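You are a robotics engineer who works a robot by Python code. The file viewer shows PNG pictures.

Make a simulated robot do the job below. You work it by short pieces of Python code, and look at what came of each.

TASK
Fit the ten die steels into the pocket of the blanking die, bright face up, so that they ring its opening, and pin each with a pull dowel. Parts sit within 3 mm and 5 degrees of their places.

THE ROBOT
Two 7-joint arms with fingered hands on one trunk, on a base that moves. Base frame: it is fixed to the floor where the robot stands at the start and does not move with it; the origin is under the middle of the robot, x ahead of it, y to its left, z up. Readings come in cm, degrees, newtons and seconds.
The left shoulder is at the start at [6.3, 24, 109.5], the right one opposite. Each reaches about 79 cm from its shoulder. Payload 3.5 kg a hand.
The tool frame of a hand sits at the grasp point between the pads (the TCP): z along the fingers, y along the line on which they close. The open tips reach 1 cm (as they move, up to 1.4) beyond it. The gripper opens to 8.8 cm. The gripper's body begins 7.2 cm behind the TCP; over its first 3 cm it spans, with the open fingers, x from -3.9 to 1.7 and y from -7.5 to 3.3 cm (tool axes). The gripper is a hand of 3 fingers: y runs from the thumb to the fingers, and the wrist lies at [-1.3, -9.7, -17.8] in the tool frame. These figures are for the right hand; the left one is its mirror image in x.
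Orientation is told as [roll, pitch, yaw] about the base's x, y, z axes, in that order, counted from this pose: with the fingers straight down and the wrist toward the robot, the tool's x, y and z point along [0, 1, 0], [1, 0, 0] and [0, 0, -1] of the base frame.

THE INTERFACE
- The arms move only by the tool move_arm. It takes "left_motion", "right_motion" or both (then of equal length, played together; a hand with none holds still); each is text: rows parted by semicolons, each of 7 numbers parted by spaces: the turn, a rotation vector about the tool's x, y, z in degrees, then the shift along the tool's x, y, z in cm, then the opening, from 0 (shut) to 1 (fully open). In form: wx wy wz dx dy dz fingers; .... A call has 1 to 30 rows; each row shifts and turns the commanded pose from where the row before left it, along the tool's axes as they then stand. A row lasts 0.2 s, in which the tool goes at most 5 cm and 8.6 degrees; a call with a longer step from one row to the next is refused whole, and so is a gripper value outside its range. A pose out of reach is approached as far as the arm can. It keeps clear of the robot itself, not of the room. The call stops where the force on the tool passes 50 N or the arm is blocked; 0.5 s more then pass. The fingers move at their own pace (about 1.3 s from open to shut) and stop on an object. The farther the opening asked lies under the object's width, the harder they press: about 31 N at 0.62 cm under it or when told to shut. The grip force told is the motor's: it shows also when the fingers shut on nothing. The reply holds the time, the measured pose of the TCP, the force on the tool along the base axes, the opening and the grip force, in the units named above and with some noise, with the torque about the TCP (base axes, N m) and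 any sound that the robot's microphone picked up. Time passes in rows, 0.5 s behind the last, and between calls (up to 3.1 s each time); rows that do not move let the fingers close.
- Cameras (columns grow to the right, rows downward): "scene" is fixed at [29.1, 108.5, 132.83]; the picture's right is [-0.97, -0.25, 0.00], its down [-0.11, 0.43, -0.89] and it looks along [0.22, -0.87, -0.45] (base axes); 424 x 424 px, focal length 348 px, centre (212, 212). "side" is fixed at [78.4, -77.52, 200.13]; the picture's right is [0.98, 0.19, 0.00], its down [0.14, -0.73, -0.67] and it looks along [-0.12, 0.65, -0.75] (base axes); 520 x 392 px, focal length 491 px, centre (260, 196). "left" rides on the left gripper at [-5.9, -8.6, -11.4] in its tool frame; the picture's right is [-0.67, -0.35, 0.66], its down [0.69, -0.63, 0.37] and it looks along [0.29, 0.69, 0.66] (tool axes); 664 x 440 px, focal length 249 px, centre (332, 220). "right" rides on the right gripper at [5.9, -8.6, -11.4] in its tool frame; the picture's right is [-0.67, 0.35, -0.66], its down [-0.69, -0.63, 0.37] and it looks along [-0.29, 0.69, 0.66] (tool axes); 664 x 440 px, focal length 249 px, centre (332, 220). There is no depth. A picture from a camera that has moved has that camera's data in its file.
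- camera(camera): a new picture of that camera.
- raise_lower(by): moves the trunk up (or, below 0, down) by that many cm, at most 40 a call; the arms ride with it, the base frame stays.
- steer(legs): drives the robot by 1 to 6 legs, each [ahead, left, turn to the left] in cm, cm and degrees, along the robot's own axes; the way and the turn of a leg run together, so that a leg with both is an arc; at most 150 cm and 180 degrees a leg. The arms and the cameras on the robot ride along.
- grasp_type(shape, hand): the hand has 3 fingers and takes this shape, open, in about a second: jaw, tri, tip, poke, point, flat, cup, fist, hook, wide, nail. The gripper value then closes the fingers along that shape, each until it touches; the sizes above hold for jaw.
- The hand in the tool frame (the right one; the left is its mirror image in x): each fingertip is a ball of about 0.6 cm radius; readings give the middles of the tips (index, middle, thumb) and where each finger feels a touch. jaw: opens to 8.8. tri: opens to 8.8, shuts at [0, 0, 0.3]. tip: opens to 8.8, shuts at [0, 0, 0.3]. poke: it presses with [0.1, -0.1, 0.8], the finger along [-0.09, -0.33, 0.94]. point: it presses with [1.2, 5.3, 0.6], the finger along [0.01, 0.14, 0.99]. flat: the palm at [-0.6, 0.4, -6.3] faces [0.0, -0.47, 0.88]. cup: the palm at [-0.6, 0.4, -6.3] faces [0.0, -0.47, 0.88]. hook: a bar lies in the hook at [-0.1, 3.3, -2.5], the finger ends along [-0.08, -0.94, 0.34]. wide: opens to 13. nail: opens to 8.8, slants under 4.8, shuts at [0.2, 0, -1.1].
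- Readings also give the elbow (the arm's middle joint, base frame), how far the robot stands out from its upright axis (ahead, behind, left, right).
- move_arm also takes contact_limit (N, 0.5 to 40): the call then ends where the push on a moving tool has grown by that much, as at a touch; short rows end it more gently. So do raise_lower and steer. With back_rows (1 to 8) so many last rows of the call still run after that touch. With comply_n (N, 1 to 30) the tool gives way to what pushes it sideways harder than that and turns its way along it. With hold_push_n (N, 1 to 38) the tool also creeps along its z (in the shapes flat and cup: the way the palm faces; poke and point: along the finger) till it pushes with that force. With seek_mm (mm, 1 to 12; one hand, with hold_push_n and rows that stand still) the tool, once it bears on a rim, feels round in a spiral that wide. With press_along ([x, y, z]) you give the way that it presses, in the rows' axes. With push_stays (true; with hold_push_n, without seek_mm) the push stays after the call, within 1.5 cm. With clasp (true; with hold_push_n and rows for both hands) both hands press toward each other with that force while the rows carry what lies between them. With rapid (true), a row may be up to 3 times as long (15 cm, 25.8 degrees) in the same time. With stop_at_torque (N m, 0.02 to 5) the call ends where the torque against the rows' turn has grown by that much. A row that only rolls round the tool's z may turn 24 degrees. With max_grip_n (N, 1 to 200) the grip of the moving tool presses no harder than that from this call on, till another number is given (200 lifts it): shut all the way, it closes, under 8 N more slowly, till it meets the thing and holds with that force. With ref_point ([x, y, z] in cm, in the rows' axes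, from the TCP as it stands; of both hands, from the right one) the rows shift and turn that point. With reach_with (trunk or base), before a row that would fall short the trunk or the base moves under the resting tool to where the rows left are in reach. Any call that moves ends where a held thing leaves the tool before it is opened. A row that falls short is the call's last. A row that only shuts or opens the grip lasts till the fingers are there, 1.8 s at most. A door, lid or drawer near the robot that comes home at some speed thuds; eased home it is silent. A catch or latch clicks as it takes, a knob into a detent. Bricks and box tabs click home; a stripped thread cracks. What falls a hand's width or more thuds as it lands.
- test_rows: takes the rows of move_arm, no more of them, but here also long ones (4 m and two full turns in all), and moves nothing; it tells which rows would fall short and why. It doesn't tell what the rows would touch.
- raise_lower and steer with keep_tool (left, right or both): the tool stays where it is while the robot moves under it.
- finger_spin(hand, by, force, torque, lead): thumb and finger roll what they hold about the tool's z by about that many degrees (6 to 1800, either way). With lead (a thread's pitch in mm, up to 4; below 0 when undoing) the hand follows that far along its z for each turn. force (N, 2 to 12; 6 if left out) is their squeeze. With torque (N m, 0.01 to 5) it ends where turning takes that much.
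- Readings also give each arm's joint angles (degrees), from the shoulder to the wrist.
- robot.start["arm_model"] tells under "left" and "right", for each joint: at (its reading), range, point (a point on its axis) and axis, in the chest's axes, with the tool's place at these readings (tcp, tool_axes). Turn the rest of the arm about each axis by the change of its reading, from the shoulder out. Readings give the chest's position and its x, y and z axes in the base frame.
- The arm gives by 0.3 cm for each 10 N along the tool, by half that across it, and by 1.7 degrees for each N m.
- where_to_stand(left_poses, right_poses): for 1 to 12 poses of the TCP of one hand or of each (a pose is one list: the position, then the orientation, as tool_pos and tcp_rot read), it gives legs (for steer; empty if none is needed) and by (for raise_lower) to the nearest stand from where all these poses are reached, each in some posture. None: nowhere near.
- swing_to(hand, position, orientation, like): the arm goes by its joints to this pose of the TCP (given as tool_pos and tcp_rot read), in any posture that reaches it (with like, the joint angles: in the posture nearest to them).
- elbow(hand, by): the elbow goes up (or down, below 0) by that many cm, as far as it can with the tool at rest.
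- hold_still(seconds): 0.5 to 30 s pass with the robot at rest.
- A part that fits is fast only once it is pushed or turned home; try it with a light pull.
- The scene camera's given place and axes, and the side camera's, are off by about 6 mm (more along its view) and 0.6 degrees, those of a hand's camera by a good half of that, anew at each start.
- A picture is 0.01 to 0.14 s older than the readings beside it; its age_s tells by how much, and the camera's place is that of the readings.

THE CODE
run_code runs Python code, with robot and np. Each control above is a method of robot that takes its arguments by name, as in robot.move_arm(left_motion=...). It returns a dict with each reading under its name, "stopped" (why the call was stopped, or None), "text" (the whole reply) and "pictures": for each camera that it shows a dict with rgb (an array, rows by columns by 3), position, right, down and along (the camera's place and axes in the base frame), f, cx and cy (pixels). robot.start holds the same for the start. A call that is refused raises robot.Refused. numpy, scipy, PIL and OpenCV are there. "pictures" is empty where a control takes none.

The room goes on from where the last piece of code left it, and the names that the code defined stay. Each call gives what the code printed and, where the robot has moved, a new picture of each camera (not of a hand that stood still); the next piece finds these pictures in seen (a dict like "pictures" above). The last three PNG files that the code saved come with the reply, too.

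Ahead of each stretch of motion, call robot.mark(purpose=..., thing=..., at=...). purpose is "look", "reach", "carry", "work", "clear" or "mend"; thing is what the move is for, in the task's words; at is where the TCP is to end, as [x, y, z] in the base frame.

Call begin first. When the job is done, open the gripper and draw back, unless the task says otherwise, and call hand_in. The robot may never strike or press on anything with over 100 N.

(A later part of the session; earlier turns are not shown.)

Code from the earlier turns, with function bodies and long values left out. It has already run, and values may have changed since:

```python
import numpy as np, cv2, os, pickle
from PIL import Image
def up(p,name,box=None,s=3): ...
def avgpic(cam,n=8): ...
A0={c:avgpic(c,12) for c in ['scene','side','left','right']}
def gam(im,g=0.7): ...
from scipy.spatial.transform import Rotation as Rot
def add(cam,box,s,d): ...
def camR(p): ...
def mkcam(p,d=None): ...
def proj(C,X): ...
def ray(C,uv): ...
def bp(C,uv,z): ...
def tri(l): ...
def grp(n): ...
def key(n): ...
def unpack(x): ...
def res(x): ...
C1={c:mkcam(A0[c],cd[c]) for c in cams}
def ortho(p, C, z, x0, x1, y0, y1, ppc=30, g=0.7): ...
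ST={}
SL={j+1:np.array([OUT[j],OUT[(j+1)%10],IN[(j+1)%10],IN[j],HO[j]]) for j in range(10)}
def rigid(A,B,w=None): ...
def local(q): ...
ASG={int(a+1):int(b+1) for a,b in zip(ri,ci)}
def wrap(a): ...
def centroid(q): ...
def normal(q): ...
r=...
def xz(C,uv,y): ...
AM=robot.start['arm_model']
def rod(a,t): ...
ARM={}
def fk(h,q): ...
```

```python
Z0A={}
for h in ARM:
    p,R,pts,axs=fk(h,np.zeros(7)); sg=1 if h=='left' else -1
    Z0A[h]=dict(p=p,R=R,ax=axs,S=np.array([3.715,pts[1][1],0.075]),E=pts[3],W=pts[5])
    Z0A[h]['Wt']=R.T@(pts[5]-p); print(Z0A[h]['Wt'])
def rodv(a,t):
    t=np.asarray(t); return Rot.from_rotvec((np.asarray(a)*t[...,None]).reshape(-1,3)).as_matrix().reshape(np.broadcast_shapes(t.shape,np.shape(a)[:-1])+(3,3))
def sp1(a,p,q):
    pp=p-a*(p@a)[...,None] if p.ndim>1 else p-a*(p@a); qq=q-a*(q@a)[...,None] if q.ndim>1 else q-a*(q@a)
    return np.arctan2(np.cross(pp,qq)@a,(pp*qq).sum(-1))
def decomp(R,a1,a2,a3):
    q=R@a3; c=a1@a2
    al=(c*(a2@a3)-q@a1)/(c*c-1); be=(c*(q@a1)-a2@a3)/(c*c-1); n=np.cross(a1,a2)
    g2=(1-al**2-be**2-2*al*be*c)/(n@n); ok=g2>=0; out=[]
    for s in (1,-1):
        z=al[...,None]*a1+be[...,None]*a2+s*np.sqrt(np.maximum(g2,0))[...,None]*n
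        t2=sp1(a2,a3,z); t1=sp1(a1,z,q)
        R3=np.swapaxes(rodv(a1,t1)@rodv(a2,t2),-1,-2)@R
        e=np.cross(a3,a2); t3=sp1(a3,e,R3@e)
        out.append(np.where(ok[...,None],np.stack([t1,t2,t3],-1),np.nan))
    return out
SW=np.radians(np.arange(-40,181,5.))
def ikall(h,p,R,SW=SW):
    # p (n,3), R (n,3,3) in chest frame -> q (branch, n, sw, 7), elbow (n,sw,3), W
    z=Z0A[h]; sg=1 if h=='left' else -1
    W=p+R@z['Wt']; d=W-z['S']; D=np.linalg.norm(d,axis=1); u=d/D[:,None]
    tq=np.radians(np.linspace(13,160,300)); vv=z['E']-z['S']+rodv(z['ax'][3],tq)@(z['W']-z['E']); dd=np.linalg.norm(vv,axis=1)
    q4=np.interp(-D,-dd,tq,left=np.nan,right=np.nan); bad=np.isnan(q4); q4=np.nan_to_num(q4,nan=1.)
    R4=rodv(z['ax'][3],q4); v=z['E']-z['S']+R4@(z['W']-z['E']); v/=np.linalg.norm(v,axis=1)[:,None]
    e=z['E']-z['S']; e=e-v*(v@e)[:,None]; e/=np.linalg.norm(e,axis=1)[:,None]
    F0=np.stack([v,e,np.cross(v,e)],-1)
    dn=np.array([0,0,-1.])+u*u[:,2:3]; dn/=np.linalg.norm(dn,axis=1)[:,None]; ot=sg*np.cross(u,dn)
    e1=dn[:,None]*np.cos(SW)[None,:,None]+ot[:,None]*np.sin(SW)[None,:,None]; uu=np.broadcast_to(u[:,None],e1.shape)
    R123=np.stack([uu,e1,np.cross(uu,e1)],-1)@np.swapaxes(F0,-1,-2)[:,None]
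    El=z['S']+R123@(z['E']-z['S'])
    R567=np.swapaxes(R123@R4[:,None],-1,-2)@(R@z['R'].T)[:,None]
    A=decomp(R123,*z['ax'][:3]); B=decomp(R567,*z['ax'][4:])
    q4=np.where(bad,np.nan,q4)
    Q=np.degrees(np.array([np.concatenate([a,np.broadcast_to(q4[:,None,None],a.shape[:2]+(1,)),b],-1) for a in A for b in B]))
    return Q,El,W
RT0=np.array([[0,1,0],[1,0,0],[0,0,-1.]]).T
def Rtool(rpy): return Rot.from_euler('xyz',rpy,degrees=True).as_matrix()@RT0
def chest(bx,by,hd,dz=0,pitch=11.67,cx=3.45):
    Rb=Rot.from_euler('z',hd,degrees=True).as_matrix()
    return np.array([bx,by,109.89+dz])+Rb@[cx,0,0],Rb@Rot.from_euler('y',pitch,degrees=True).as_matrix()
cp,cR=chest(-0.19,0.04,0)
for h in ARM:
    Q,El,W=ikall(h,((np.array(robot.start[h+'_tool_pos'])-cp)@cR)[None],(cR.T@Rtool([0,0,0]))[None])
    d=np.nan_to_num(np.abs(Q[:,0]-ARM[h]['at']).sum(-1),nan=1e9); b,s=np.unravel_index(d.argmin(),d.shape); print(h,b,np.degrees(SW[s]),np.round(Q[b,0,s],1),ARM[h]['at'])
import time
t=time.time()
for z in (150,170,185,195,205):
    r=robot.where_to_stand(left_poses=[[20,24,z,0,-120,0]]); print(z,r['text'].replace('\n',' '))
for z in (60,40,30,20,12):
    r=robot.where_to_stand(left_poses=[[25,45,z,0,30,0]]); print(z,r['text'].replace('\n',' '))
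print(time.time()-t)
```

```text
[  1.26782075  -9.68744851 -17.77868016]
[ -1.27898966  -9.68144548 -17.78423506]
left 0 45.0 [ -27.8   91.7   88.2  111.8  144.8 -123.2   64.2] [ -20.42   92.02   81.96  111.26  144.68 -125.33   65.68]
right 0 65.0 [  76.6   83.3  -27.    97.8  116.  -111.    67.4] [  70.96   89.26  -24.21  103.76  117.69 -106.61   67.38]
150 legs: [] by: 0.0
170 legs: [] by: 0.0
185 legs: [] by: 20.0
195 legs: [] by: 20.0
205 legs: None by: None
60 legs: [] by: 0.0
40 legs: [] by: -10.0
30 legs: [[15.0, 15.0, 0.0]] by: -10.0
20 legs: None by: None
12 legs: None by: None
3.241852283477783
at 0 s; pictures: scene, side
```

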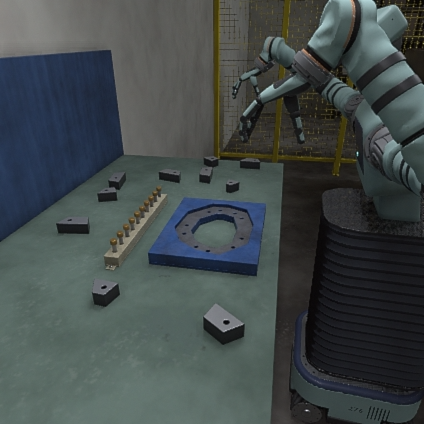

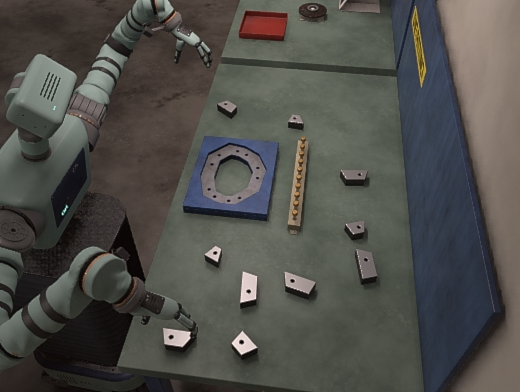

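```python
for h in ARM:
    p,R,pts,axs=fk(h,np.zeros(7)); Z0A[h]['P1']=pts[0]; Z0A[h]['S']=pts[1]
    z=Z0A[h]; tq=np.radians(np.linspace(13,160,300)); z['tq']=tq; z['dd']=np.linalg.norm(z['E']-z['S']+rodv(z['ax'][3],tq)@(z['W']-z['E']),axis=1)
def nrm(v): return v/np.linalg.norm(v,axis=-1,keepdims=True)
def ikall(h,p,R,SW=SW,sb=(0,)):
    z=Z0A[h]; sg=1 if h=='left' else -1
    W=p+R@z['Wt']; Qs=[];Es=[]
    for b in sb:
        S=np.broadcast_to(z['S'],(len(p),len(SW),3))
        for it in range(3):
            d=W[:,None]-S; D=np.linalg.norm(d,axis=-1); u=d/D[...,None]
            q4=np.interp(-D,-z['dd'],z['tq']); bad=D>z['dd'][0]
            R4=rodv(z['ax'][3],q4); v=nrm(z['E']-z['S']+R4@(z['W']-z['E']))
            e=z['E']-z['S']; e=nrm(e-v*(v@e)[...,None]); F0=np.stack([v,e,np.cross(v,e)],-1)
            dn=nrm(np.array([0,0,-1.])+u*u[...,2:3]); ot=sg*np.cross(u,dn)
            e1=dn*np.cos(SW)[None,:,None]+ot*np.sin(SW)[None,:,None]
            R123=np.stack([u,e1,np.cross(u,e1)],-1)@np.swapaxes(F0,-1,-2)
            a=decomp(R123,*z['ax'][:3])[b]
            El=S+R123@(z['E']-z['S'])
            S=z['P1']+rodv(z['ax'][0],np.nan_to_num(a[...,0]))@(z['S']-z['P1'])
        R567=np.swapaxes(R123@R4,-1,-2)@(R@z['R'].T)[:,None]
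        for w in decomp(R567,*z['ax'][4:]):
            Qs.append(np.degrees(np.concatenate([a,np.where(bad,np.nan,q4)[...,None],w],-1))); Es.append(El)
    return np.array(Qs),np.array(Es),W
_decomp=decomp
def decomp(R,a1,a2,a3):
    q=R@a3; c=a1@a2
    al=(c*(a2@a3)-q@a1)/(c*c-1); be=(c*(q@a1)-a2@a3)/(c*c-1); n=np.cross(a1,a2)
    g2=(1-al**2-be**2-2*al*be*c)/(n@n); ok=g2>=0; out=[]
    e=np.cross(a3,a2); p1=np.einsum('...ji,j->...i',R,a1)
    for s in (1,-1):
        z=al[...,None]*a1+be[...,None]*a2+s*np.sqrt(np.maximum(g2,0))[...,None]*n
        t2=sp1(a2,a3,z); t1=sp1(a1,z,q)
        w=a1*np.cos(t2)[...,None]-np.cross(a2,a1)*np.sin(t2)[...,None]+a2*c*(1-np.cos(t2))[...,None]
        t3=sp1(a3,p1,w)
        out.append(np.where(ok[...,None],np.stack([t1,t2,t3],-1),np.nan))
    return out
for h in ARM:
    Q,El,W=ikall(h,((np.array(robot.start[h+'_tool_pos'])-cp)@cR)[None],(cR.T@Rtool([0,0,0]))[None],sb=(0,1))
    d=np.nan_to_num(np.abs(Q[:,0]-ARM[h]['at']).sum(-1),nan=1e9); b,s=np.unravel_index(d.argmin(),d.shape); print(h,b,np.degrees(SW[s]),np.round(Q[b,0,s],1),ARM[h]['at'])
Rr=Rtool([0,-130,0]); wt=Rr@Z0A['left']['Wt']
def ws(xw,zw,yw=27):
    p=np.array([xw,yw,zw])-wt
    r=robot.where_to_stand(left_poses=[[*p,0,-130,0]]); return (r['by'] if r['legs']==[] else None)
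t=time.time()
for xw in (-15,5,25,45):
    print(xw,[(z,ws(xw,z)) for z in range(148,200,4)])
print(time.time()-t)
```

```text
left 0 45.0 [ -22.3   92.    82.7  111.5  143.7 -123.6   64.6] [ -20.42   92.02   81.96  111.26  144.68 -125.33   65.68]
right 0 70.0 [  72.7   89.7  -27.1  103.3  117.2 -104.9   66.5] [  70.96   89.26  -24.21  103.76  117.69 -106.61   67.38]
-15 [(148, 0.0), (152, 0.0), (156, 10.0), (160, 10.0), (164, 10.0), (168, 20.0), (172, 20.0), (176, None), (180, None), (184, None), (188, None), (192, None), (196, None)]
5 [(148, 0.0), (152, 0.0), (156, 0.0), (160, 10.0), (164, 10.0), (168, 20.0), (172, 20.0), (176, 20.0), (180, 20.0), (184, 20.0), (188, None), (192, None), (196, None)]
25 [(148, 0.0), (152, 0.0), (156, 10.0), (160, 10.0), (164, 20.0), (168, 20.0), (172, None), (176, None), (180, None), (184, None), (188, None), (192, None), (196, None)]
45 [(148, None), (152, None), (156, None), (160, None), (164, None), (168, None), (172, None), (176, None), (180, None), (184, None), (188, None), (192, None), (196, None)]
17.4715096950531
at 0 s; pictures: scene, side
```

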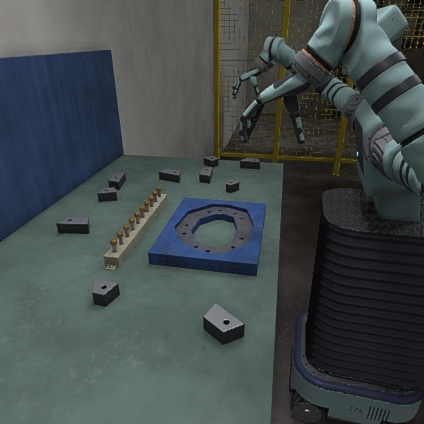

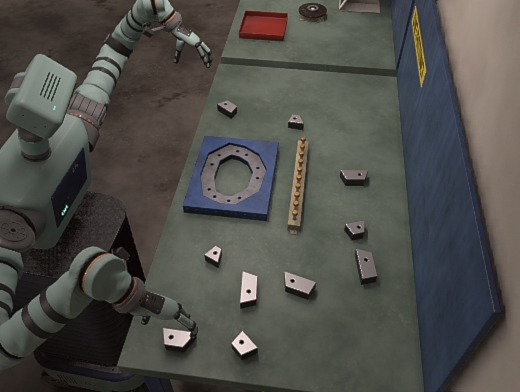

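```python
def rodv(a,t):
    K=np.array([[0,-a[2],a[1]],[a[2],0,-a[0]],[-a[1],a[0],0]]); t=np.asarray(t)[...,None,None]
    return np.eye(3)+np.sin(t)*K+(1-np.cos(t))*(K@K)
SW2=np.radians(np.arange(0,151,7.5))
def boxd(P,lo,hi):
    return np.linalg.norm(np.maximum(np.maximum(np.array(lo)-P,P-np.array(hi)),0),axis=-1)
def score(h,P,R,ch,SWs=SW2,sb=(0,)):
    cp,cR=ch; p=(P-cp)@cR; Q,El,W=ikall(h,p,cR.T@R,SWs,sb)
    rg=ARM[h]['rng'].copy(); rg[3,0]=15
    m=np.minimum(Q-rg[:,0],rg[:,1]-Q).min(-1); m=np.nan_to_num(m,nan=-99)
    Ew=El@cR.T+cp
    over=Ew[...,0]>33.4-0.054*Ew[...,1]-7
    m=np.minimum(m,np.where(over,(Ew[...,2]-95)*3,99))
    for X in (El,(El+W[None,:,None])/2,np.broadcast_to(W[None,:,None],El.shape),np.broadcast_to(p[None,:,None],El.shape)):
        m=np.minimum(m,(boxd(X,[-12,-16,-25],[13,16,10])-6)*4); m=np.minimum(m,(boxd(X,[-10,-9,10],[16,9,35])-7)*4)
    return m,Q,Ew
def bottleneck(m,step=2):
    v=m[:,0]
    for k in range(1,m.shape[1]):
        b=v.copy()
        for s in range(1,step+1):
            b[:,s:]=np.maximum(b[:,s:],v[:,:-s]); b[:,:-s]=np.maximum(b[:,:-s],v[:,s:])
        v=np.minimum(b,m[:,k])
    return v.max(1)
def stand(by,hd,dz,back=0):
    a=np.radians(hd-3.1); ext=12*abs(np.cos(a))+9.5*abs(np.sin(a))+8
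    bx=33.4-0.054*by-ext-2-back; f=1-dz/27.6
    return bx,chest(bx,by,hd,dz,11.67*f,3.45*f)
PATHS={}
for i,j in ASG.items():
    c,A=centroid(ST[i]); c2,_=centroid(SL[j])
    for f in (0,180):
        a=wrap(normal(ST[i])+f); d=wrap(normal(SL[j])-normal(ST[i]))
        for dd in ([d] if abs(d)<135 else [d,d-360*np.sign(d)]):
            s=np.linspace(0,1,11)
            P=np.vstack([[*c,87.7],np.c_[c+(c2-c)*s[:,None],np.full(11,95)],[*c2,89.7]])
            yw=np.r_[a,a+dd*s,a+dd]
            PATHS[(i,round(a),round(dd))]=(P,np.array([Rtool([0,0,y]) for y in yw]))
PK=list(PATHS); PP=np.vstack([PATHS[k][0] for k in PK]); PR=np.vstack([PATHS[k][1] for k in PK])
def evalstand(ch,hands=('left','right')):
    out={}
    for h in hands:
        m,Q,E=score(h,PP,PR,ch)
        for n,k in enumerate(PK):
            mm=m[:,13*n:13*n+13]; out[(h,)+k]=bottleneck(mm)
    return out
t=time.time(); o=evalstand(stand(15,0,0)[1]); print(time.time()-t)
def summ(o):
    s=[]
    for i in range(1,11):
        k=max((k for k in o if k[1]==i),key=lambda k:o[k].max()); s.append((k,int(o[k].argmax()),round(o[k].max())))
    return s
print(summ(o))
RES={}
t=time.time()
for dz in (0,10,20):
  for hd in (-75,-60,-45,-30,0,30,45,60,75):
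    for by in range(-10,51,10):
        if time.time()-t>100: break
        RES[(dz,hd,by)]=evalstand(stand(by,hd,dz)[1])
print(len(RES))
for k,o in RES.items():
    s=summ(o); n=sum(x[2]>=10 for x in s)
    if n>=7: print(k,n,[f"{x[0][0][0]}{x[2]}" for x in s])
```

```text
0.22286462783813477
[(('left', 1, -122, -208), 1, 10), (('left', 2, 92, 170), 1, 22), (('left', 3, 101, -143), 0, -99), (('left', 4, 115, 135), 0, -99), (('left', 5, -167, -13), 0, -99), (('right', 6, 78, 121), 1, 35), (('right', 7, -172, 169), 1, 29), (('right', 8, -112, 26), 1, 28), (('right', 9, 92, 46), 1, 18), (('right', 10, 51, 11), 0, 25)]
189
(0, 0, 20) 7 ['l14', 'l19', 'l-99', 'l-99', 'l-99', 'r27', 'r27', 'r27', 'r18', 'r24']
at 0 s; pictures: none, as the robot has not moved
```

```python
for k,o in RES.items():
    s=summ(o)
    if sum(s[i][2]>=5 for i in (2,3,4))>=1: print(k,round(stand(k[2],k[1],k[0])[0],1),[f"{x[0][0][0]}{x[1]}:{x[2]}" if x[2]>-20 else '-' for x in s])
print()
for k in [(0,0,10),(0,0,20),(10,0,10),(10,0,20),(20,0,10),(20,0,20)]:
    print(k); o=RES[k]
    print([(kk,np.round(v).tolist()) for kk,v in o.items() if v.max()>3])
```

```text
1:1', 'l0:-7', 'l1:-8', 'l1:7', 'l0:-3', 'l0:-16', 'l1:-6']
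(0, -60, 20) 8.4 ['l1:-1', 'l1:-1', 'l1:15', 'l0:-15', 'l0:-16', 'l1:-8', 'l1:16', 'l1:-1', 'l0:-16', 'l1:11']
(0, -60, 30) 7.9 ['l0:-10', 'l0:-4', 'l1:25', 'l1:4', '-', 'l0:-16', 'l1:29', 'l1:14', 'l0:-16', '-']
(0, -60, 40) 7.3 ['l1:-6', 'l1:-8', 'l1:40', 'l1:23', '-', '-', 'l1:12', 'l1:25', '-', '-']
(0, -60, 50) 6.8 ['l1:-7', 'l1:5', 'l1:36', '-', '-', '-', '-', 'l0:20', '-', '-']
(0, -45, -10) 8.9 ['l1:-6', 'l1:-2', '-', '-', 'l0:6', 'l1:-10', 'l1:16', 'l1:5', 'l0:-16', 'l1:-2']
(0, -45, 20) 7.2 ['l1:-2', 'l0:3', 'l1:14', 'l0:-1', '-', 'l0:-16', 'l1:31', 'r1:13', 'l0:-16', '-']
(0, -45, 30) 6.7 ['l1:-7', 'l0:-5', 'l1:26', 'l1:9', '-', '-', 'l1:28', 'l1:30', '-', '-']
(0, -45, 40) 6.2 ['l1:4', 'l1:2', 'l1:22', '-', '-', '-', '-', 'r1:17', '-', '-']
(0, 30, 0) 8.4 ['-', '-', '-', '-', 'r0:8', 'r1:45', 'r1:32', 'r1:23', 'r0:1', 'r0:10']
(0, 45, -10) 8.7 ['-', '-', '-', '-', 'r1:22', 'r1:40', 'r1:30', 'r1:25', 'r0:-6', 'r0:7']
(0, 45, 0) 8.1 ['-', '-', '-', '-', 'r1:17', 'r1:33', 'r1:25', 'r1:10', 'r0:-4', 'r0:5']
(0, 45, 10) 7.6 ['r1:23', '-', '-', 'r0:-14', 'r0:5', 'r1:22', 'r1:8', 'r1:4', 'r1:-3', 'r0:2']
(0, 45, 40) 6.0 ['r1:0', 'r1:9', 'r1:19', 'r0:2', '-', 'r0:-16', 'r1:16', 'r1:16', 'r0:-16', '-']
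(0, 45, 50) 5.4 ['r1:-2', 'r1:-2', 'r1:9', 'r0:8', '-', '-', 'r1:8', 'r1:13', '-', '-']
(0, 60, -10) 9.4 ['-', '-', '-', '-', 'r1:22', 'r1:32', 'r1:24', 'r1:11', 'r0:-12', 'r0:-1']
(0, 60, 0) 8.9 ['r1:13', '-', '-', 'r0:-13', 'r1:9', 'r1:22', 'r1:7', 'r1:2', 'r0:-11', 'r0:-4']
(0, 60, 30) 7.3 ['r1:7', 'r1:11', 'r1:8', 'r1:-10', 'r0:-16', 'r0:-16', 'r1:13', 'r0:4', 'r0:-16', 'r1:-13']
(0, 60, 40) 6.7 ['r0:-12', 'r1:-2', 'r1:8', 'r0:7', '-', 'r0:-16', 'r1:6', 'r1:9', 'r0:-16', '-']
(0, 75, -10) 11.2 ['-', '-', '-', 'r0:-9', 'r1:10', 'r1:17', 'r1:7', 'r1:3', 'r0:-16', 'r0:-9']
(0, 75, 0) 10.6 ['r1:27', 'r1:27', '-', 'r1:11', 'r0:-3', 'r1:13', 'r0:-4', 'r1:-8', 'r0:-16', 'r0:-11']
(0, 75, 10) 10.1 ['r1:26', 'r1:16', 'r1:10', 'r0:-16', 'r0:-16', 'r1:1', 'r1:8', 'r0:-13', 'r0:-15', 'r0:-14']
(10, -75, 20) 10.5 ['l0:-10', 'l0:5', 'l1:8', 'l0:-16', '-', 'l0:-9', 'l1:9', 'l0:-5', 'l0:-17', 'l1:8']
(10, -75, 30) 10.0 ['l0:-16', 'l0:2', 'l1:20', 'l1:-4', 'l0:-16', 'l0:-16', 'l1:21', 'l1:6', '-', '-']
(10, -75, 40) 9.5 ['l0:-11', 'l0:-7', 'l1:32', 'l1:15', '-', '-', 'l1:29', 'l1:24', '-', '-']
(10, -75, 50) 8.9 ['l0:-4', 'l0:-3', 'l1:40', '-', '-', '-', '-', 'l0:11', '-', '-']
(10, -60, 30) 7.9 ['l0:-10', 'l0:-3', 'l1:26', 'l1:9', '-', 'l0:-15', 'l1:32', 'l1:20', 'l0:-16', '-']
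(10, -60, 40) 7.3 ['l0:-3', 'l0:-4', 'l1:28', '-', '-', '-', '-', 'l0:9', '-', '-']
(10, -60, 50) 6.8 ['l0:-4', 'l1:10', 'l1:17', '-', '-', '-', '-', 'l0:25', '-', '-']
(10, -45, -10) 8.9 ['l1:9', '-', '-', '-', 'l0:7', 'l1:1', 'l1:19', 'l0:9', 'l0:-5', 'l1:8']
(10, 45, -10) 8.7 ['-', '-', '-', '-', 'r1:19', 'r1:42', 'r1:32', 'r1:30', '-', 'r0:10']
(10, 45, 0) 8.1 ['-', '-', '-', '-', 'r1:20', 'r1:38', 'r1:27', 'r1:15', 'r0:0', 'r0:7']
(10, 45, 10) 7.6 ['r1:19', '-', '-', '-', 'r1:9', 'r1:27', 'r1:19', 'r1:7', 'r0:1', 'r1:11']
(10, 45, 50) 5.4 ['r0:2', 'r1:3', 'r1:11', '-', '-', '-', 'r1:8', 'r1:21', '-', '-']
(10, 60, -10) 9.4 ['-', '-', '-', '-', 'r1:19', 'r1:35', 'r1:28', 'r1:16', 'r0:-8', 'r0:3']
(10, 60, 0) 8.9 ['-', '-', '-', '-', 'r1:9', 'r1:26', 'r1:20', 'r0:5', 'r0:-6', 'r0:0']
(10, 60, 30) 7.3 ['r0:10', 'r1:17', 'r1:18', 'r0:-7', '-', 'r0:-16', 'r1:20', 'r0:6', 'r0:-16', 'r0:0']
(10, 60, 40) 6.7 ['r0:-7', 'r0:2', 'r1:16', 'r0:9', '-', 'r0:-16', 'r1:17', 'r1:18', 'r0:-16', '-']
(10, 60, 50) 6.2 ['r0:0', 'r0:-2', 'r1:7', '-', '-', '-', '-', 'r1:3', '-', '-']
(10, 75, -10) 11.2 ['-', '-', '-', 'r0:-4', 'r1:11', 'r1:26', 'r1:20', 'r0:5', 'r0:-13', 'r0:-5']
(10, 75, 20) 9.6 ['r1:8', 'r1:21', 'r1:13', 'r0:-16', 'r0:-16', 'r0:-5', 'r1:13', 'r0:-4', 'r0:-16', 'r0:-7']
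(10, 75, 30) 9.0 ['r0:0', 'r1:4', 'r1:13', 'r0:-2', '-', '-', 'r1:13', 'r0:9', 'r0:-16', '-']
(20, -75, 30) 10.0 ['l0:-4', 'l0:4', 'l0:-1', 'l0:9', '-', 'l0:-9', 'l1:27', 'l0:18', 'l0:-17', '-']
(20, -75, 40) 9.5 ['l0:1', 'l0:3', 'l0:17', '-', '-', '-', '-', 'l1:19', '-', '-']
(20, -75, 50) 8.9 ['l0:4', 'l0:10', 'l1:10', '-', '-', '-', '-', 'l0:23', '-', '-']
(20, -45, -10) 8.9 ['l0:17', '-', '-', '-', 'l0:14', 'l1:9', 'l0:23', 'l0:19', 'l0:4', 'l1:21']
(20, 60, -10) 9.4 ['-', '-', '-', '-', 'r0:18', 'r1:46', 'r1:28', 'r1:28', 'r0:4', 'r0:14']
(20, 60, 0) 8.9 ['-', '-', '-', '-', 'r1:5', 'r1:37', 'r1:20', 'r0:16', 'r0:6', 'r0:11']
(20, 75, -10) 11.2 ['-', '-', '-', '-', 'r1:6', 'r0:35', 'r1:23', 'r0:16', 'r0:0', 'r0:7']
(20, 75, 0) 10.6 ['-', '-', '-', '-', 'r0:6', 'r0:26', 'r1:11', 'r0:8', 'r0:1', 'r0:8']
(20, 75, 30) 9.0 ['r0:11', 'r0:16', 'r1:16', 'r0:0', '-', '-', 'r0:21', 'r0:10', 'r0:-12', '-']
(20, 75, 40) 8.5 ['r0:2', 'r0:5', 'r0:11', 'r0:4', '-', '-', '-', 'r0:11', '-', '-']
(20, 75, 50) 7.9 ['r0:5', 'r0:5', 'r0:8', '-', '-', '-', '-', 'r0:7', '-', '-']

(0, 0, 10)
[(('left', 1, -122, 152), [-6.0, 4.0]), (('left', 1, -122, -208), [-6.0, 7.0]), (('left', 1, 58, 152), [-11.0, 4.0]), (('left', 1, 58, -208), [-10.0, 4.0]), (('left', 2, -88, -190), [-5.0, 3.0]), (('left', 2, 92, 170), [-6.0, 26.0]), (('left', 2, 92, -190), [9.0, 6.0]), (('left', 7, 8, 169), [-12.0, 16.0]), (('left', 7, 8, -191), [-10.0, 16.0]), (('left', 8, -112, 26), [18.0, 18.0]), (('left', 8, 68, 26), [7.0, 19.0]), (('right', 6, 78, 121), [-2.0, 25.0]), (('right', 7, -172, 169), [-12.0, 26.0]), (('right', 7, -172, -191), [-8.0, 21.0]), (('right', 8, -112, 26), [-3.0, 21.0]), (('right', 8, 68, 26), [12.0, 11.0]), (('right', 9, 92, 46), [6.0, 13.0]), (('right', 10, 51, 11), [21.0, 1.0])]
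(0, 0, 20)
[(('left', 1, -122, -208), [-10.0, 14.0]), (('left', 2, -88, -190), [-9.0, 10.0]), (('left', 2, 92, 170), [-11.0, 19.0]), (('left', 2, 92, -190), [9.0, 6.0]), (('left', 8, -112, 26), [25.0, 18.0]), (('right', 6, 78, 121), [-8.0, 27.0]), (('right', 7, -172, 169), [-8.0, 27.0]), (('right', 7, -172, -191), [-8.0, 20.0]), (('right', 7, 8, 169), [-4.0, 3.0]), (('right', 7, 8, -191), [-8.0, 21.0]), (('right', 8, -112, 26), [6.0, 27.0]), (('right', 8, 68, 26), [16.0, 16.0]), (('right', 9, 92, 46), [-4.0, 18.0]), (('right', 10, 51, 11), [24.0, 6.0])]
(10, 0, 10)
[(('left', 1, -122, -208), [-0.0, 4.0]), (('left', 1, 58, -208), [5.0, -4.0]), (('left', 2, 92, 170), [0.0, 30.0]), (('left', 2, 92, -190), [22.0, 7.0]), (('left', 7, 8, 169), [0.0, 3.0]), (('left', 7, 8, -191), [0.0, 3.0]), (('left', 8, -112, 26), [23.0, 23.0]), (('left', 8, 68, 26), [11.0, 10.0]), (('right', 6, 78, 121), [8.0, 16.0]), (('right', 7, -172, 169), [-4.0, 19.0]), (('right', 7, -172, -191), [-4.0, 19.0]), (('right', 8, -112, 26), [14.0, 18.0]), (('right', 8, 68, 26), [18.0, 18.0]), (('right', 10, 51, 11), [13.0, 7.0])]
(10, 0, 20)
[(('left', 1, -122, 152), [6.0, -0.0]), (('left', 1, -122, -208), [6.0, 16.0]), (('left', 2, -88, -190), [-2.0, 15.0]), (('left', 2, 92, 170), [1.0, 24.0]), (('left', 2, 92, -190), [10.0, 9.0]), (('left', 8, -112, 26), [21.0, 21.0]), (('right', 7, -172, 169), [-2.0, 29.0]), (('right', 7, -172, -191), [-4.0, 21.0]), (('right', 8, -112, 26), [21.0, 33.0]), (('right', 8, 68, 26), [21.0, 21.0]), (('right', 9, 92, 46), [13.0, 24.0]), (('right', 9, -88, 46), [2.0, 3.0]), (('right', 10, 51, 11), [30.0, 14.0])]
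(20, 0, 10)
[(('left', 1, -122, 152), [17.0, -4.0]), (('left', 1, 58, 152), [10.0, -0.0]), (('left', 1, 58, -208), [21.0, -6.0]), (('left', 2, 92, 170), [4.0, 35.0]), (('left', 2, 92, -190), [34.0, 6.0]), (('left', 8, -112, 26), [31.0, 31.0]), (('right', 8, -112, 26), [7.0, 7.0]), (('right', 8, 68, 26), [31.0, 24.0])]
(20, 0, 20)
[(('left', 1, -122, 152), [18.0, -5.0]), (('left', 1, -122, -208), [-2.0, 9.0]), (('left', 1, 58, 152), [9.0, 1.0]), (('left', 1, 58, -208), [8.0, -6.0]), (('left', 2, 92, 170), [1.0, 34.0]), (('left', 2, 92, -190), [29.0, -4.0]), (('right', 8, -112, 26), [30.0, 28.0]), (('right', 8, 68, 26), [33.0, 33.0]), (('right', 9, 92, 46), [17.0, 17.0]), (('right', 10, 51, 11), [7.0, 7.0])]
at 0 s; pictures: none, as the robot has not moved
```

```python
def grid(im,x0,x1,y0,y1,ppc,step=10):
    im=im.copy()
    for x in np.arange(np.ceil(x0/step)*step,x1,step):
        u=int((x-x0)*ppc); cv2.line(im,(u,0),(u,im.shape[0]),(255,255,0),1); cv2.putText(im,f'{x:g}',(u+2,12),0,0.45,(255,255,0),1)
    for y in np.arange(np.ceil(y0/step)*step,y1,step):
        v=int((y1-y)*ppc); cv2.line(im,(0,v),(im.shape[1],v),(255,255,0),1); cv2.putText(im,f'{y:g}',(2,v-2),0,0.45,(255,255,0),1)
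    return im
b=(-25,40,-30,30)
ims=[grid(ortho(A0[c],C1[c],85.3,*b,11,0.5),*b,11) for c in ('side','scene')]
Image.fromarray(np.hstack(ims)).save('a.png')
ims=[grid(ortho(A0[c],C1[c],24,-35,30,-30,30,11,0.5),-35,30,-30,30,11) for c in ('side','scene')]
Image.fromarray(np.hstack(ims)).save('b.png')
```

```text
at 0 s; pictures: a.png, b.png
```

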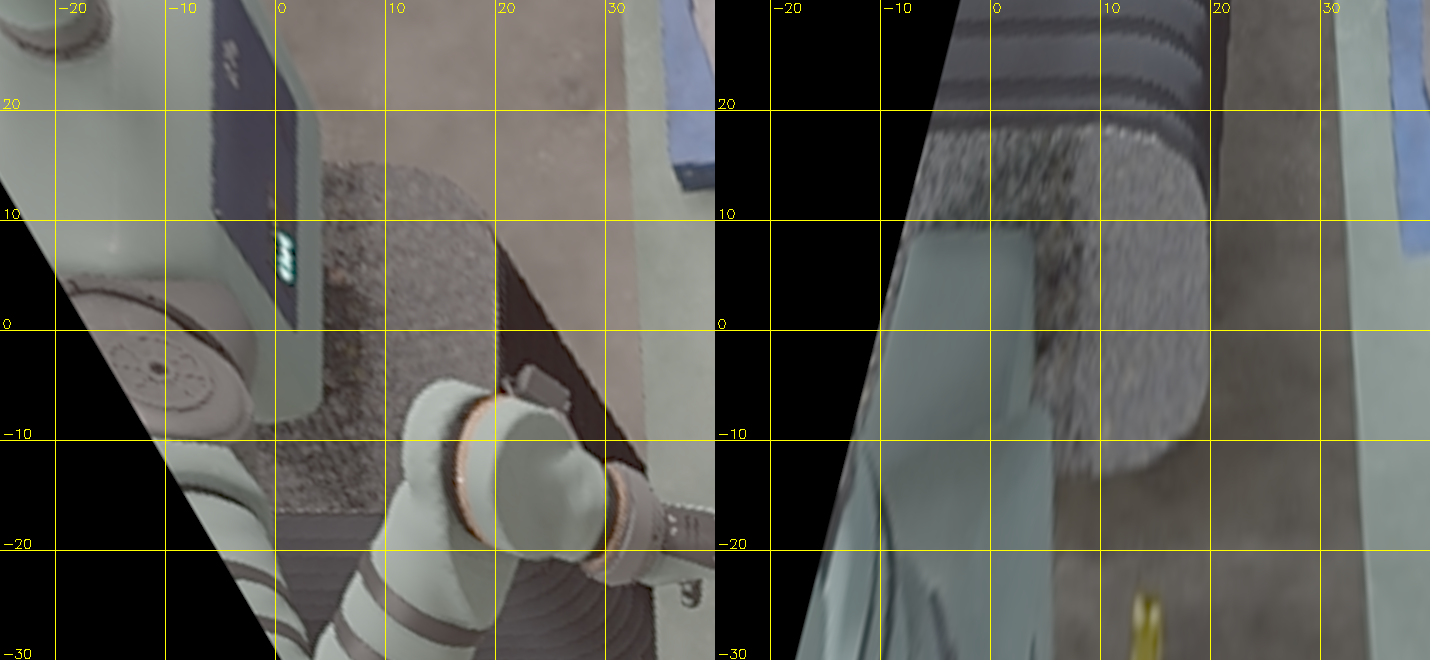

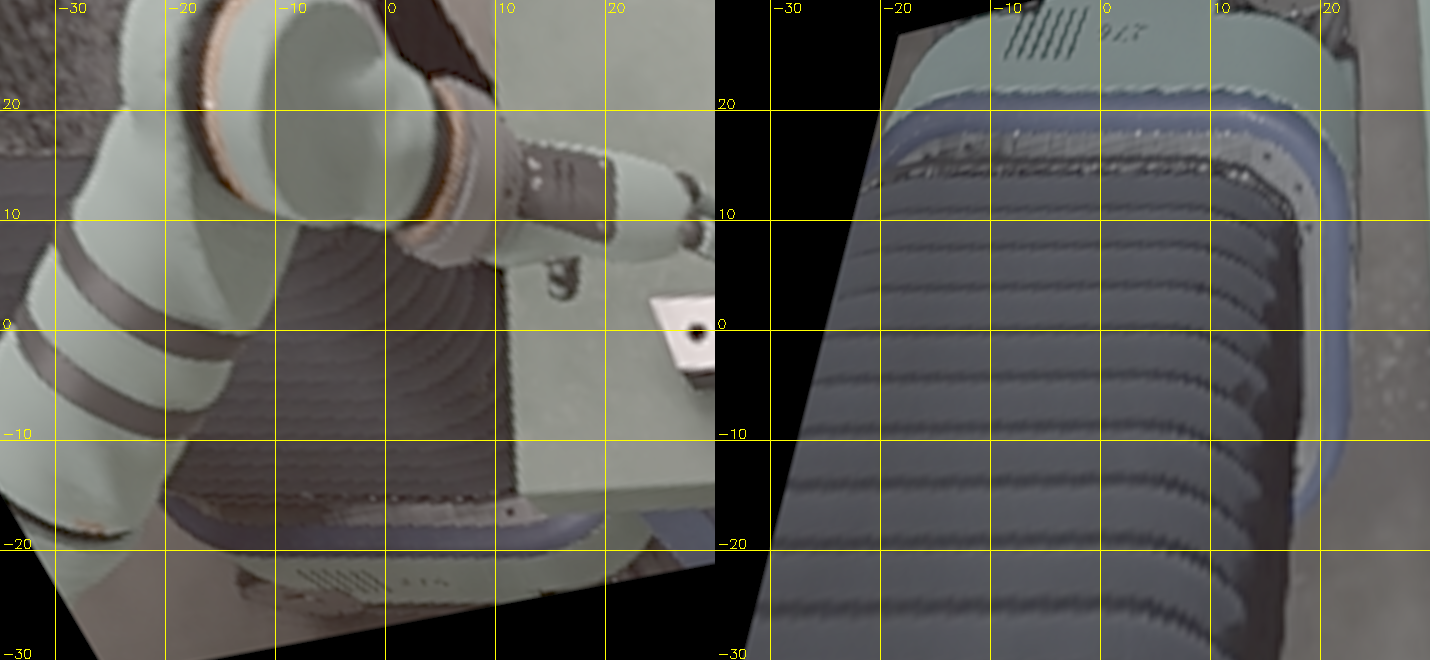

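```python
def stand(by,hd,dz,back=0):
    a=np.radians(hd-3.1); c,s=abs(np.cos(a)),abs(np.sin(a)); ext=max(19.8*c+16*s+0.5,11.8*c+8*s+10)
    bx=33.4-0.054*by-ext-back; f=1-dz/27.6
    return bx,chest(bx,by,hd,dz,11.67*f,3.45*f)
RES={}
t=time.time()
for dz in (5,12):
  for hd in (-90,-75,-60,-45,-30,-15,3,15,30,45,60,75,90):
    for by in range(-15,56,5):
        hands=('left',) if hd<-40 else ('right',) if hd>40 else ('left','right')
        RES[(dz,hd,by)]=evalstand(stand(by,hd,dz)[1],hands)
print(len(RES),time.time()-t)
import itertools
for dz in (5,12):
  for bs in ([1],[0],[0,1]):
    ks=[k for k in RES if k[0]==dz]
    T=np.array([[max(v[bs].max() for kk,v in RES[k].items() if kk[1]==i) for i in range(1,11)] for k in ks])
    best2=np.minimum(np.maximum(T[:,None],T[None]),30)
    s2=best2.min(-1); a,b=np.unravel_index(s2.argmax(),s2.shape); print(dz,bs,'two',ks[a],ks[b],np.round(best2[a,b]))
    L=[]
    for c in range(len(ks)):
        b3=np.maximum(best2,np.minimum(T[c],30)); s3=b3.min(-1)+0.1*b3.mean(-1); a,b=np.unravel_index(s3.argmax(),s3.shape); L.append((s3[a,b],tuple(sorted([ks[a],ks[b],ks[c]])),np.round(b3[a,b]).tolist()))
    seen_=set()
    for l in sorted(L,reverse=True):
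        if l[1] in seen_: continue
        seen_.add(l[1]); print('   three',l[1:])
        if len(seen_)>=5: break
```

```text
390 82.56710958480835
5 [1] two (5, 30, 20) (5, 45, 45) [30.  5. 17. 11.  4. 24. 25. 22.  6. 21.]
   three (((5, -90, 55), (5, 3, 30), (5, 45, -10)), [22.0, 26.0, 30.0, 30.0, 22.0, 30.0, 30.0, 27.0, 18.0, 22.0])
   three (((5, -75, 50), (5, 3, 30), (5, 45, -10)), [22.0, 26.0, 30.0, 27.0, 22.0, 30.0, 30.0, 27.0, 18.0, 22.0])
   three (((5, -75, 45), (5, 3, 30), (5, 60, -15)), [22.0, 26.0, 30.0, 22.0, 25.0, 30.0, 30.0, 29.0, 18.0, 22.0])
   three (((5, -75, 45), (5, 3, 30), (5, 60, -10)), [22.0, 26.0, 30.0, 22.0, 22.0, 30.0, 30.0, 29.0, 18.0, 22.0])
   three (((5, -75, 45), (5, 3, 30), (5, 45, -5)), [22.0, 26.0, 30.0, 22.0, 22.0, 30.0, 30.0, 29.0, 18.0, 22.0])
5 [0] two (5, 30, 15) (5, 45, 40) [ 2.  7.  3.  3.  4.  6.  4. 13.  4.  9.]
   three (((5, 15, 40), (5, 30, 15), (5, 45, 40)), [16.0, 8.0, 3.0, 3.0, 4.0, 6.0, 4.0, 21.0, 4.0, 9.0])
   three (((5, -30, 40), (5, 30, 15), (5, 45, 40)), [5.0, 7.0, 3.0, 3.0, 4.0, 6.0, 4.0, 30.0, 4.0, 9.0])
   three (((5, -15, 35), (5, 30, 15), (5, 45, 40)), [3.0, 7.0, 3.0, 3.0, 4.0, 6.0, 4.0, 30.0, 4.0, 9.0])
   three (((5, 15, 45), (5, 30, 15), (5, 45, 40)), [11.0, 7.0, 3.0, 3.0, 4.0, 6.0, 4.0, 19.0, 4.0, 9.0])
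   three (((5, 15, 35), (5, 30, 15), (5, 45, 40)), [11.0, 11.0, 3.0, 3.0, 4.0, 6.0, 4.0, 16.0, 4.0, 9.0])
5 [0, 1] two (5, 30, 20) (5, 45, 45) [30.  5. 17. 11.  4. 24. 25. 22.  6. 21.]
   three (((5, -90, 55), (5, 3, 30), (5, 45, -10)), [22.0, 26.0, 30.0, 30.0, 22.0, 30.0, 30.0, 27.0, 18.0, 22.0])
   three (((5, -75, 50), (5, 3, 30), (5, 45, -10)), [22.0, 26.0, 30.0, 27.0, 22.0, 30.0, 30.0, 27.0, 18.0, 22.0])
   three (((5, -75, 45), (5, 3, 30), (5, 60, -15)), [22.0, 26.0, 30.0, 22.0, 25.0, 30.0, 30.0, 29.0, 18.0, 22.0])
   three (((5, -75, 45), (5, 3, 30), (5, 60, -10)), [22.0, 26.0, 30.0, 22.0, 22.0, 30.0, 30.0, 29.0, 18.0, 22.0])
   three (((5, -75, 45), (5, 3, 30), (5, 45, -5)), [22.0, 26.0, 30.0, 22.0, 22.0, 30.0, 30.0, 29.0, 18.0, 22.0])
12 [1] two (12, 45, 10) (12, 60, 40) [16.  4. 17. 10.  2. 30. 19. 19.  4. 17.]
   three (((12, -75, 45), (12, 15, 30), (12, 60, -15)), [28.0, 20.0, 30.0, 27.0, 25.0, 30.0, 30.0, 26.0, 17.0, 24.0])
   three (((12, -90, 50), (12, 15, 30), (12, 60, -15)), [28.0, 20.0, 30.0, 24.0, 25.0, 30.0, 30.0, 28.0, 17.0, 24.0])
   three (((12, -90, 50), (12, 15, 30), (12, 60, -10)), [28.0, 20.0, 30.0, 24.0, 20.0, 30.0, 28.0, 28.0, 17.0, 24.0])
   three (((12, -90, 50), (12, 15, 30), (12, 45, -5)), [28.0, 20.0, 30.0, 24.0, 17.0, 30.0, 28.0, 28.0, 17.0, 24.0])
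   three (((12, -90, 50), (12, 15, 30), (12, 45, 0)), [28.0, 20.0, 30.0, 24.0, 17.0, 30.0, 26.0, 28.0, 17.0, 24.0])
12 [0] two (12, 45, -5) (12, 60, 35) [ 4. 11. 14.  2.  7. 19. 12. 14.  2. 11.]
   three (((12, 15, 15), (12, 60, -15), (12, 60, 40)), [11.0, 28.0, 11.0, 10.0, 12.0, 24.0, 20.0, 21.0, 15.0, 21.0])
   three (((12, -45, -15), (12, 15, 15), (12, 60, 40)), [11.0, 28.0, 11.0, 10.0, 18.0, 14.0, 20.0, 21.0, 15.0, 21.0])
   three (((12, -30, -15), (12, 15, 15), (12, 60, 40)), [11.0, 28.0, 11.0, 10.0, 13.0, 14.0, 20.0, 21.0, 15.0, 21.0])
   three (((12, 15, 25), (12, 60, -15), (12, 60, 40)), [13.0, 22.0, 11.0, 10.0, 12.0, 24.0, 11.0, 19.0, 10.0, 19.0])
   three (((12, 15, 20), (12, 60, -15), (12, 60, 40)), [9.0, 27.0, 11.0, 10.0, 12.0, 24.0, 15.0, 22.0, 14.0, 20.0])
12 [0, 1] two (12, -30, -15) (12, 60, 40) [10.  4. 17. 10. 13. 16. 19. 19.  3. 28.]
   three (((12, -75, 45), (12, 3, 25), (12, 60, -15)), [21.0, 26.0, 30.0, 27.0, 25.0, 30.0, 30.0, 28.0, 23.0, 26.0])
   three (((12, -90, 50), (12, 3, 25), (12, 60, -15)), [21.0, 26.0, 30.0, 24.0, 25.0, 30.0, 30.0, 28.0, 23.0, 26.0])
   three (((12, -75, 45), (12, 3, 25), (12, 60, -10)), [21.0, 26.0, 30.0, 27.0, 20.0, 30.0, 28.0, 28.0, 23.0, 26.0])
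   three (((12, -75, 45), (12, 3, 25), (12, 45, 0)), [21.0, 26.0, 30.0, 27.0, 17.0, 30.0, 26.0, 28.0, 23.0, 26.0])
   three (((12, -75, 45), (12, 3, 25), (12, 45, -5)), [21.0, 26.0, 30.0, 27.0, 17.0, 30.0, 28.0, 28.0, 23.0, 26.0])
at 0 s; pictures: none, as the robot has not moved
```

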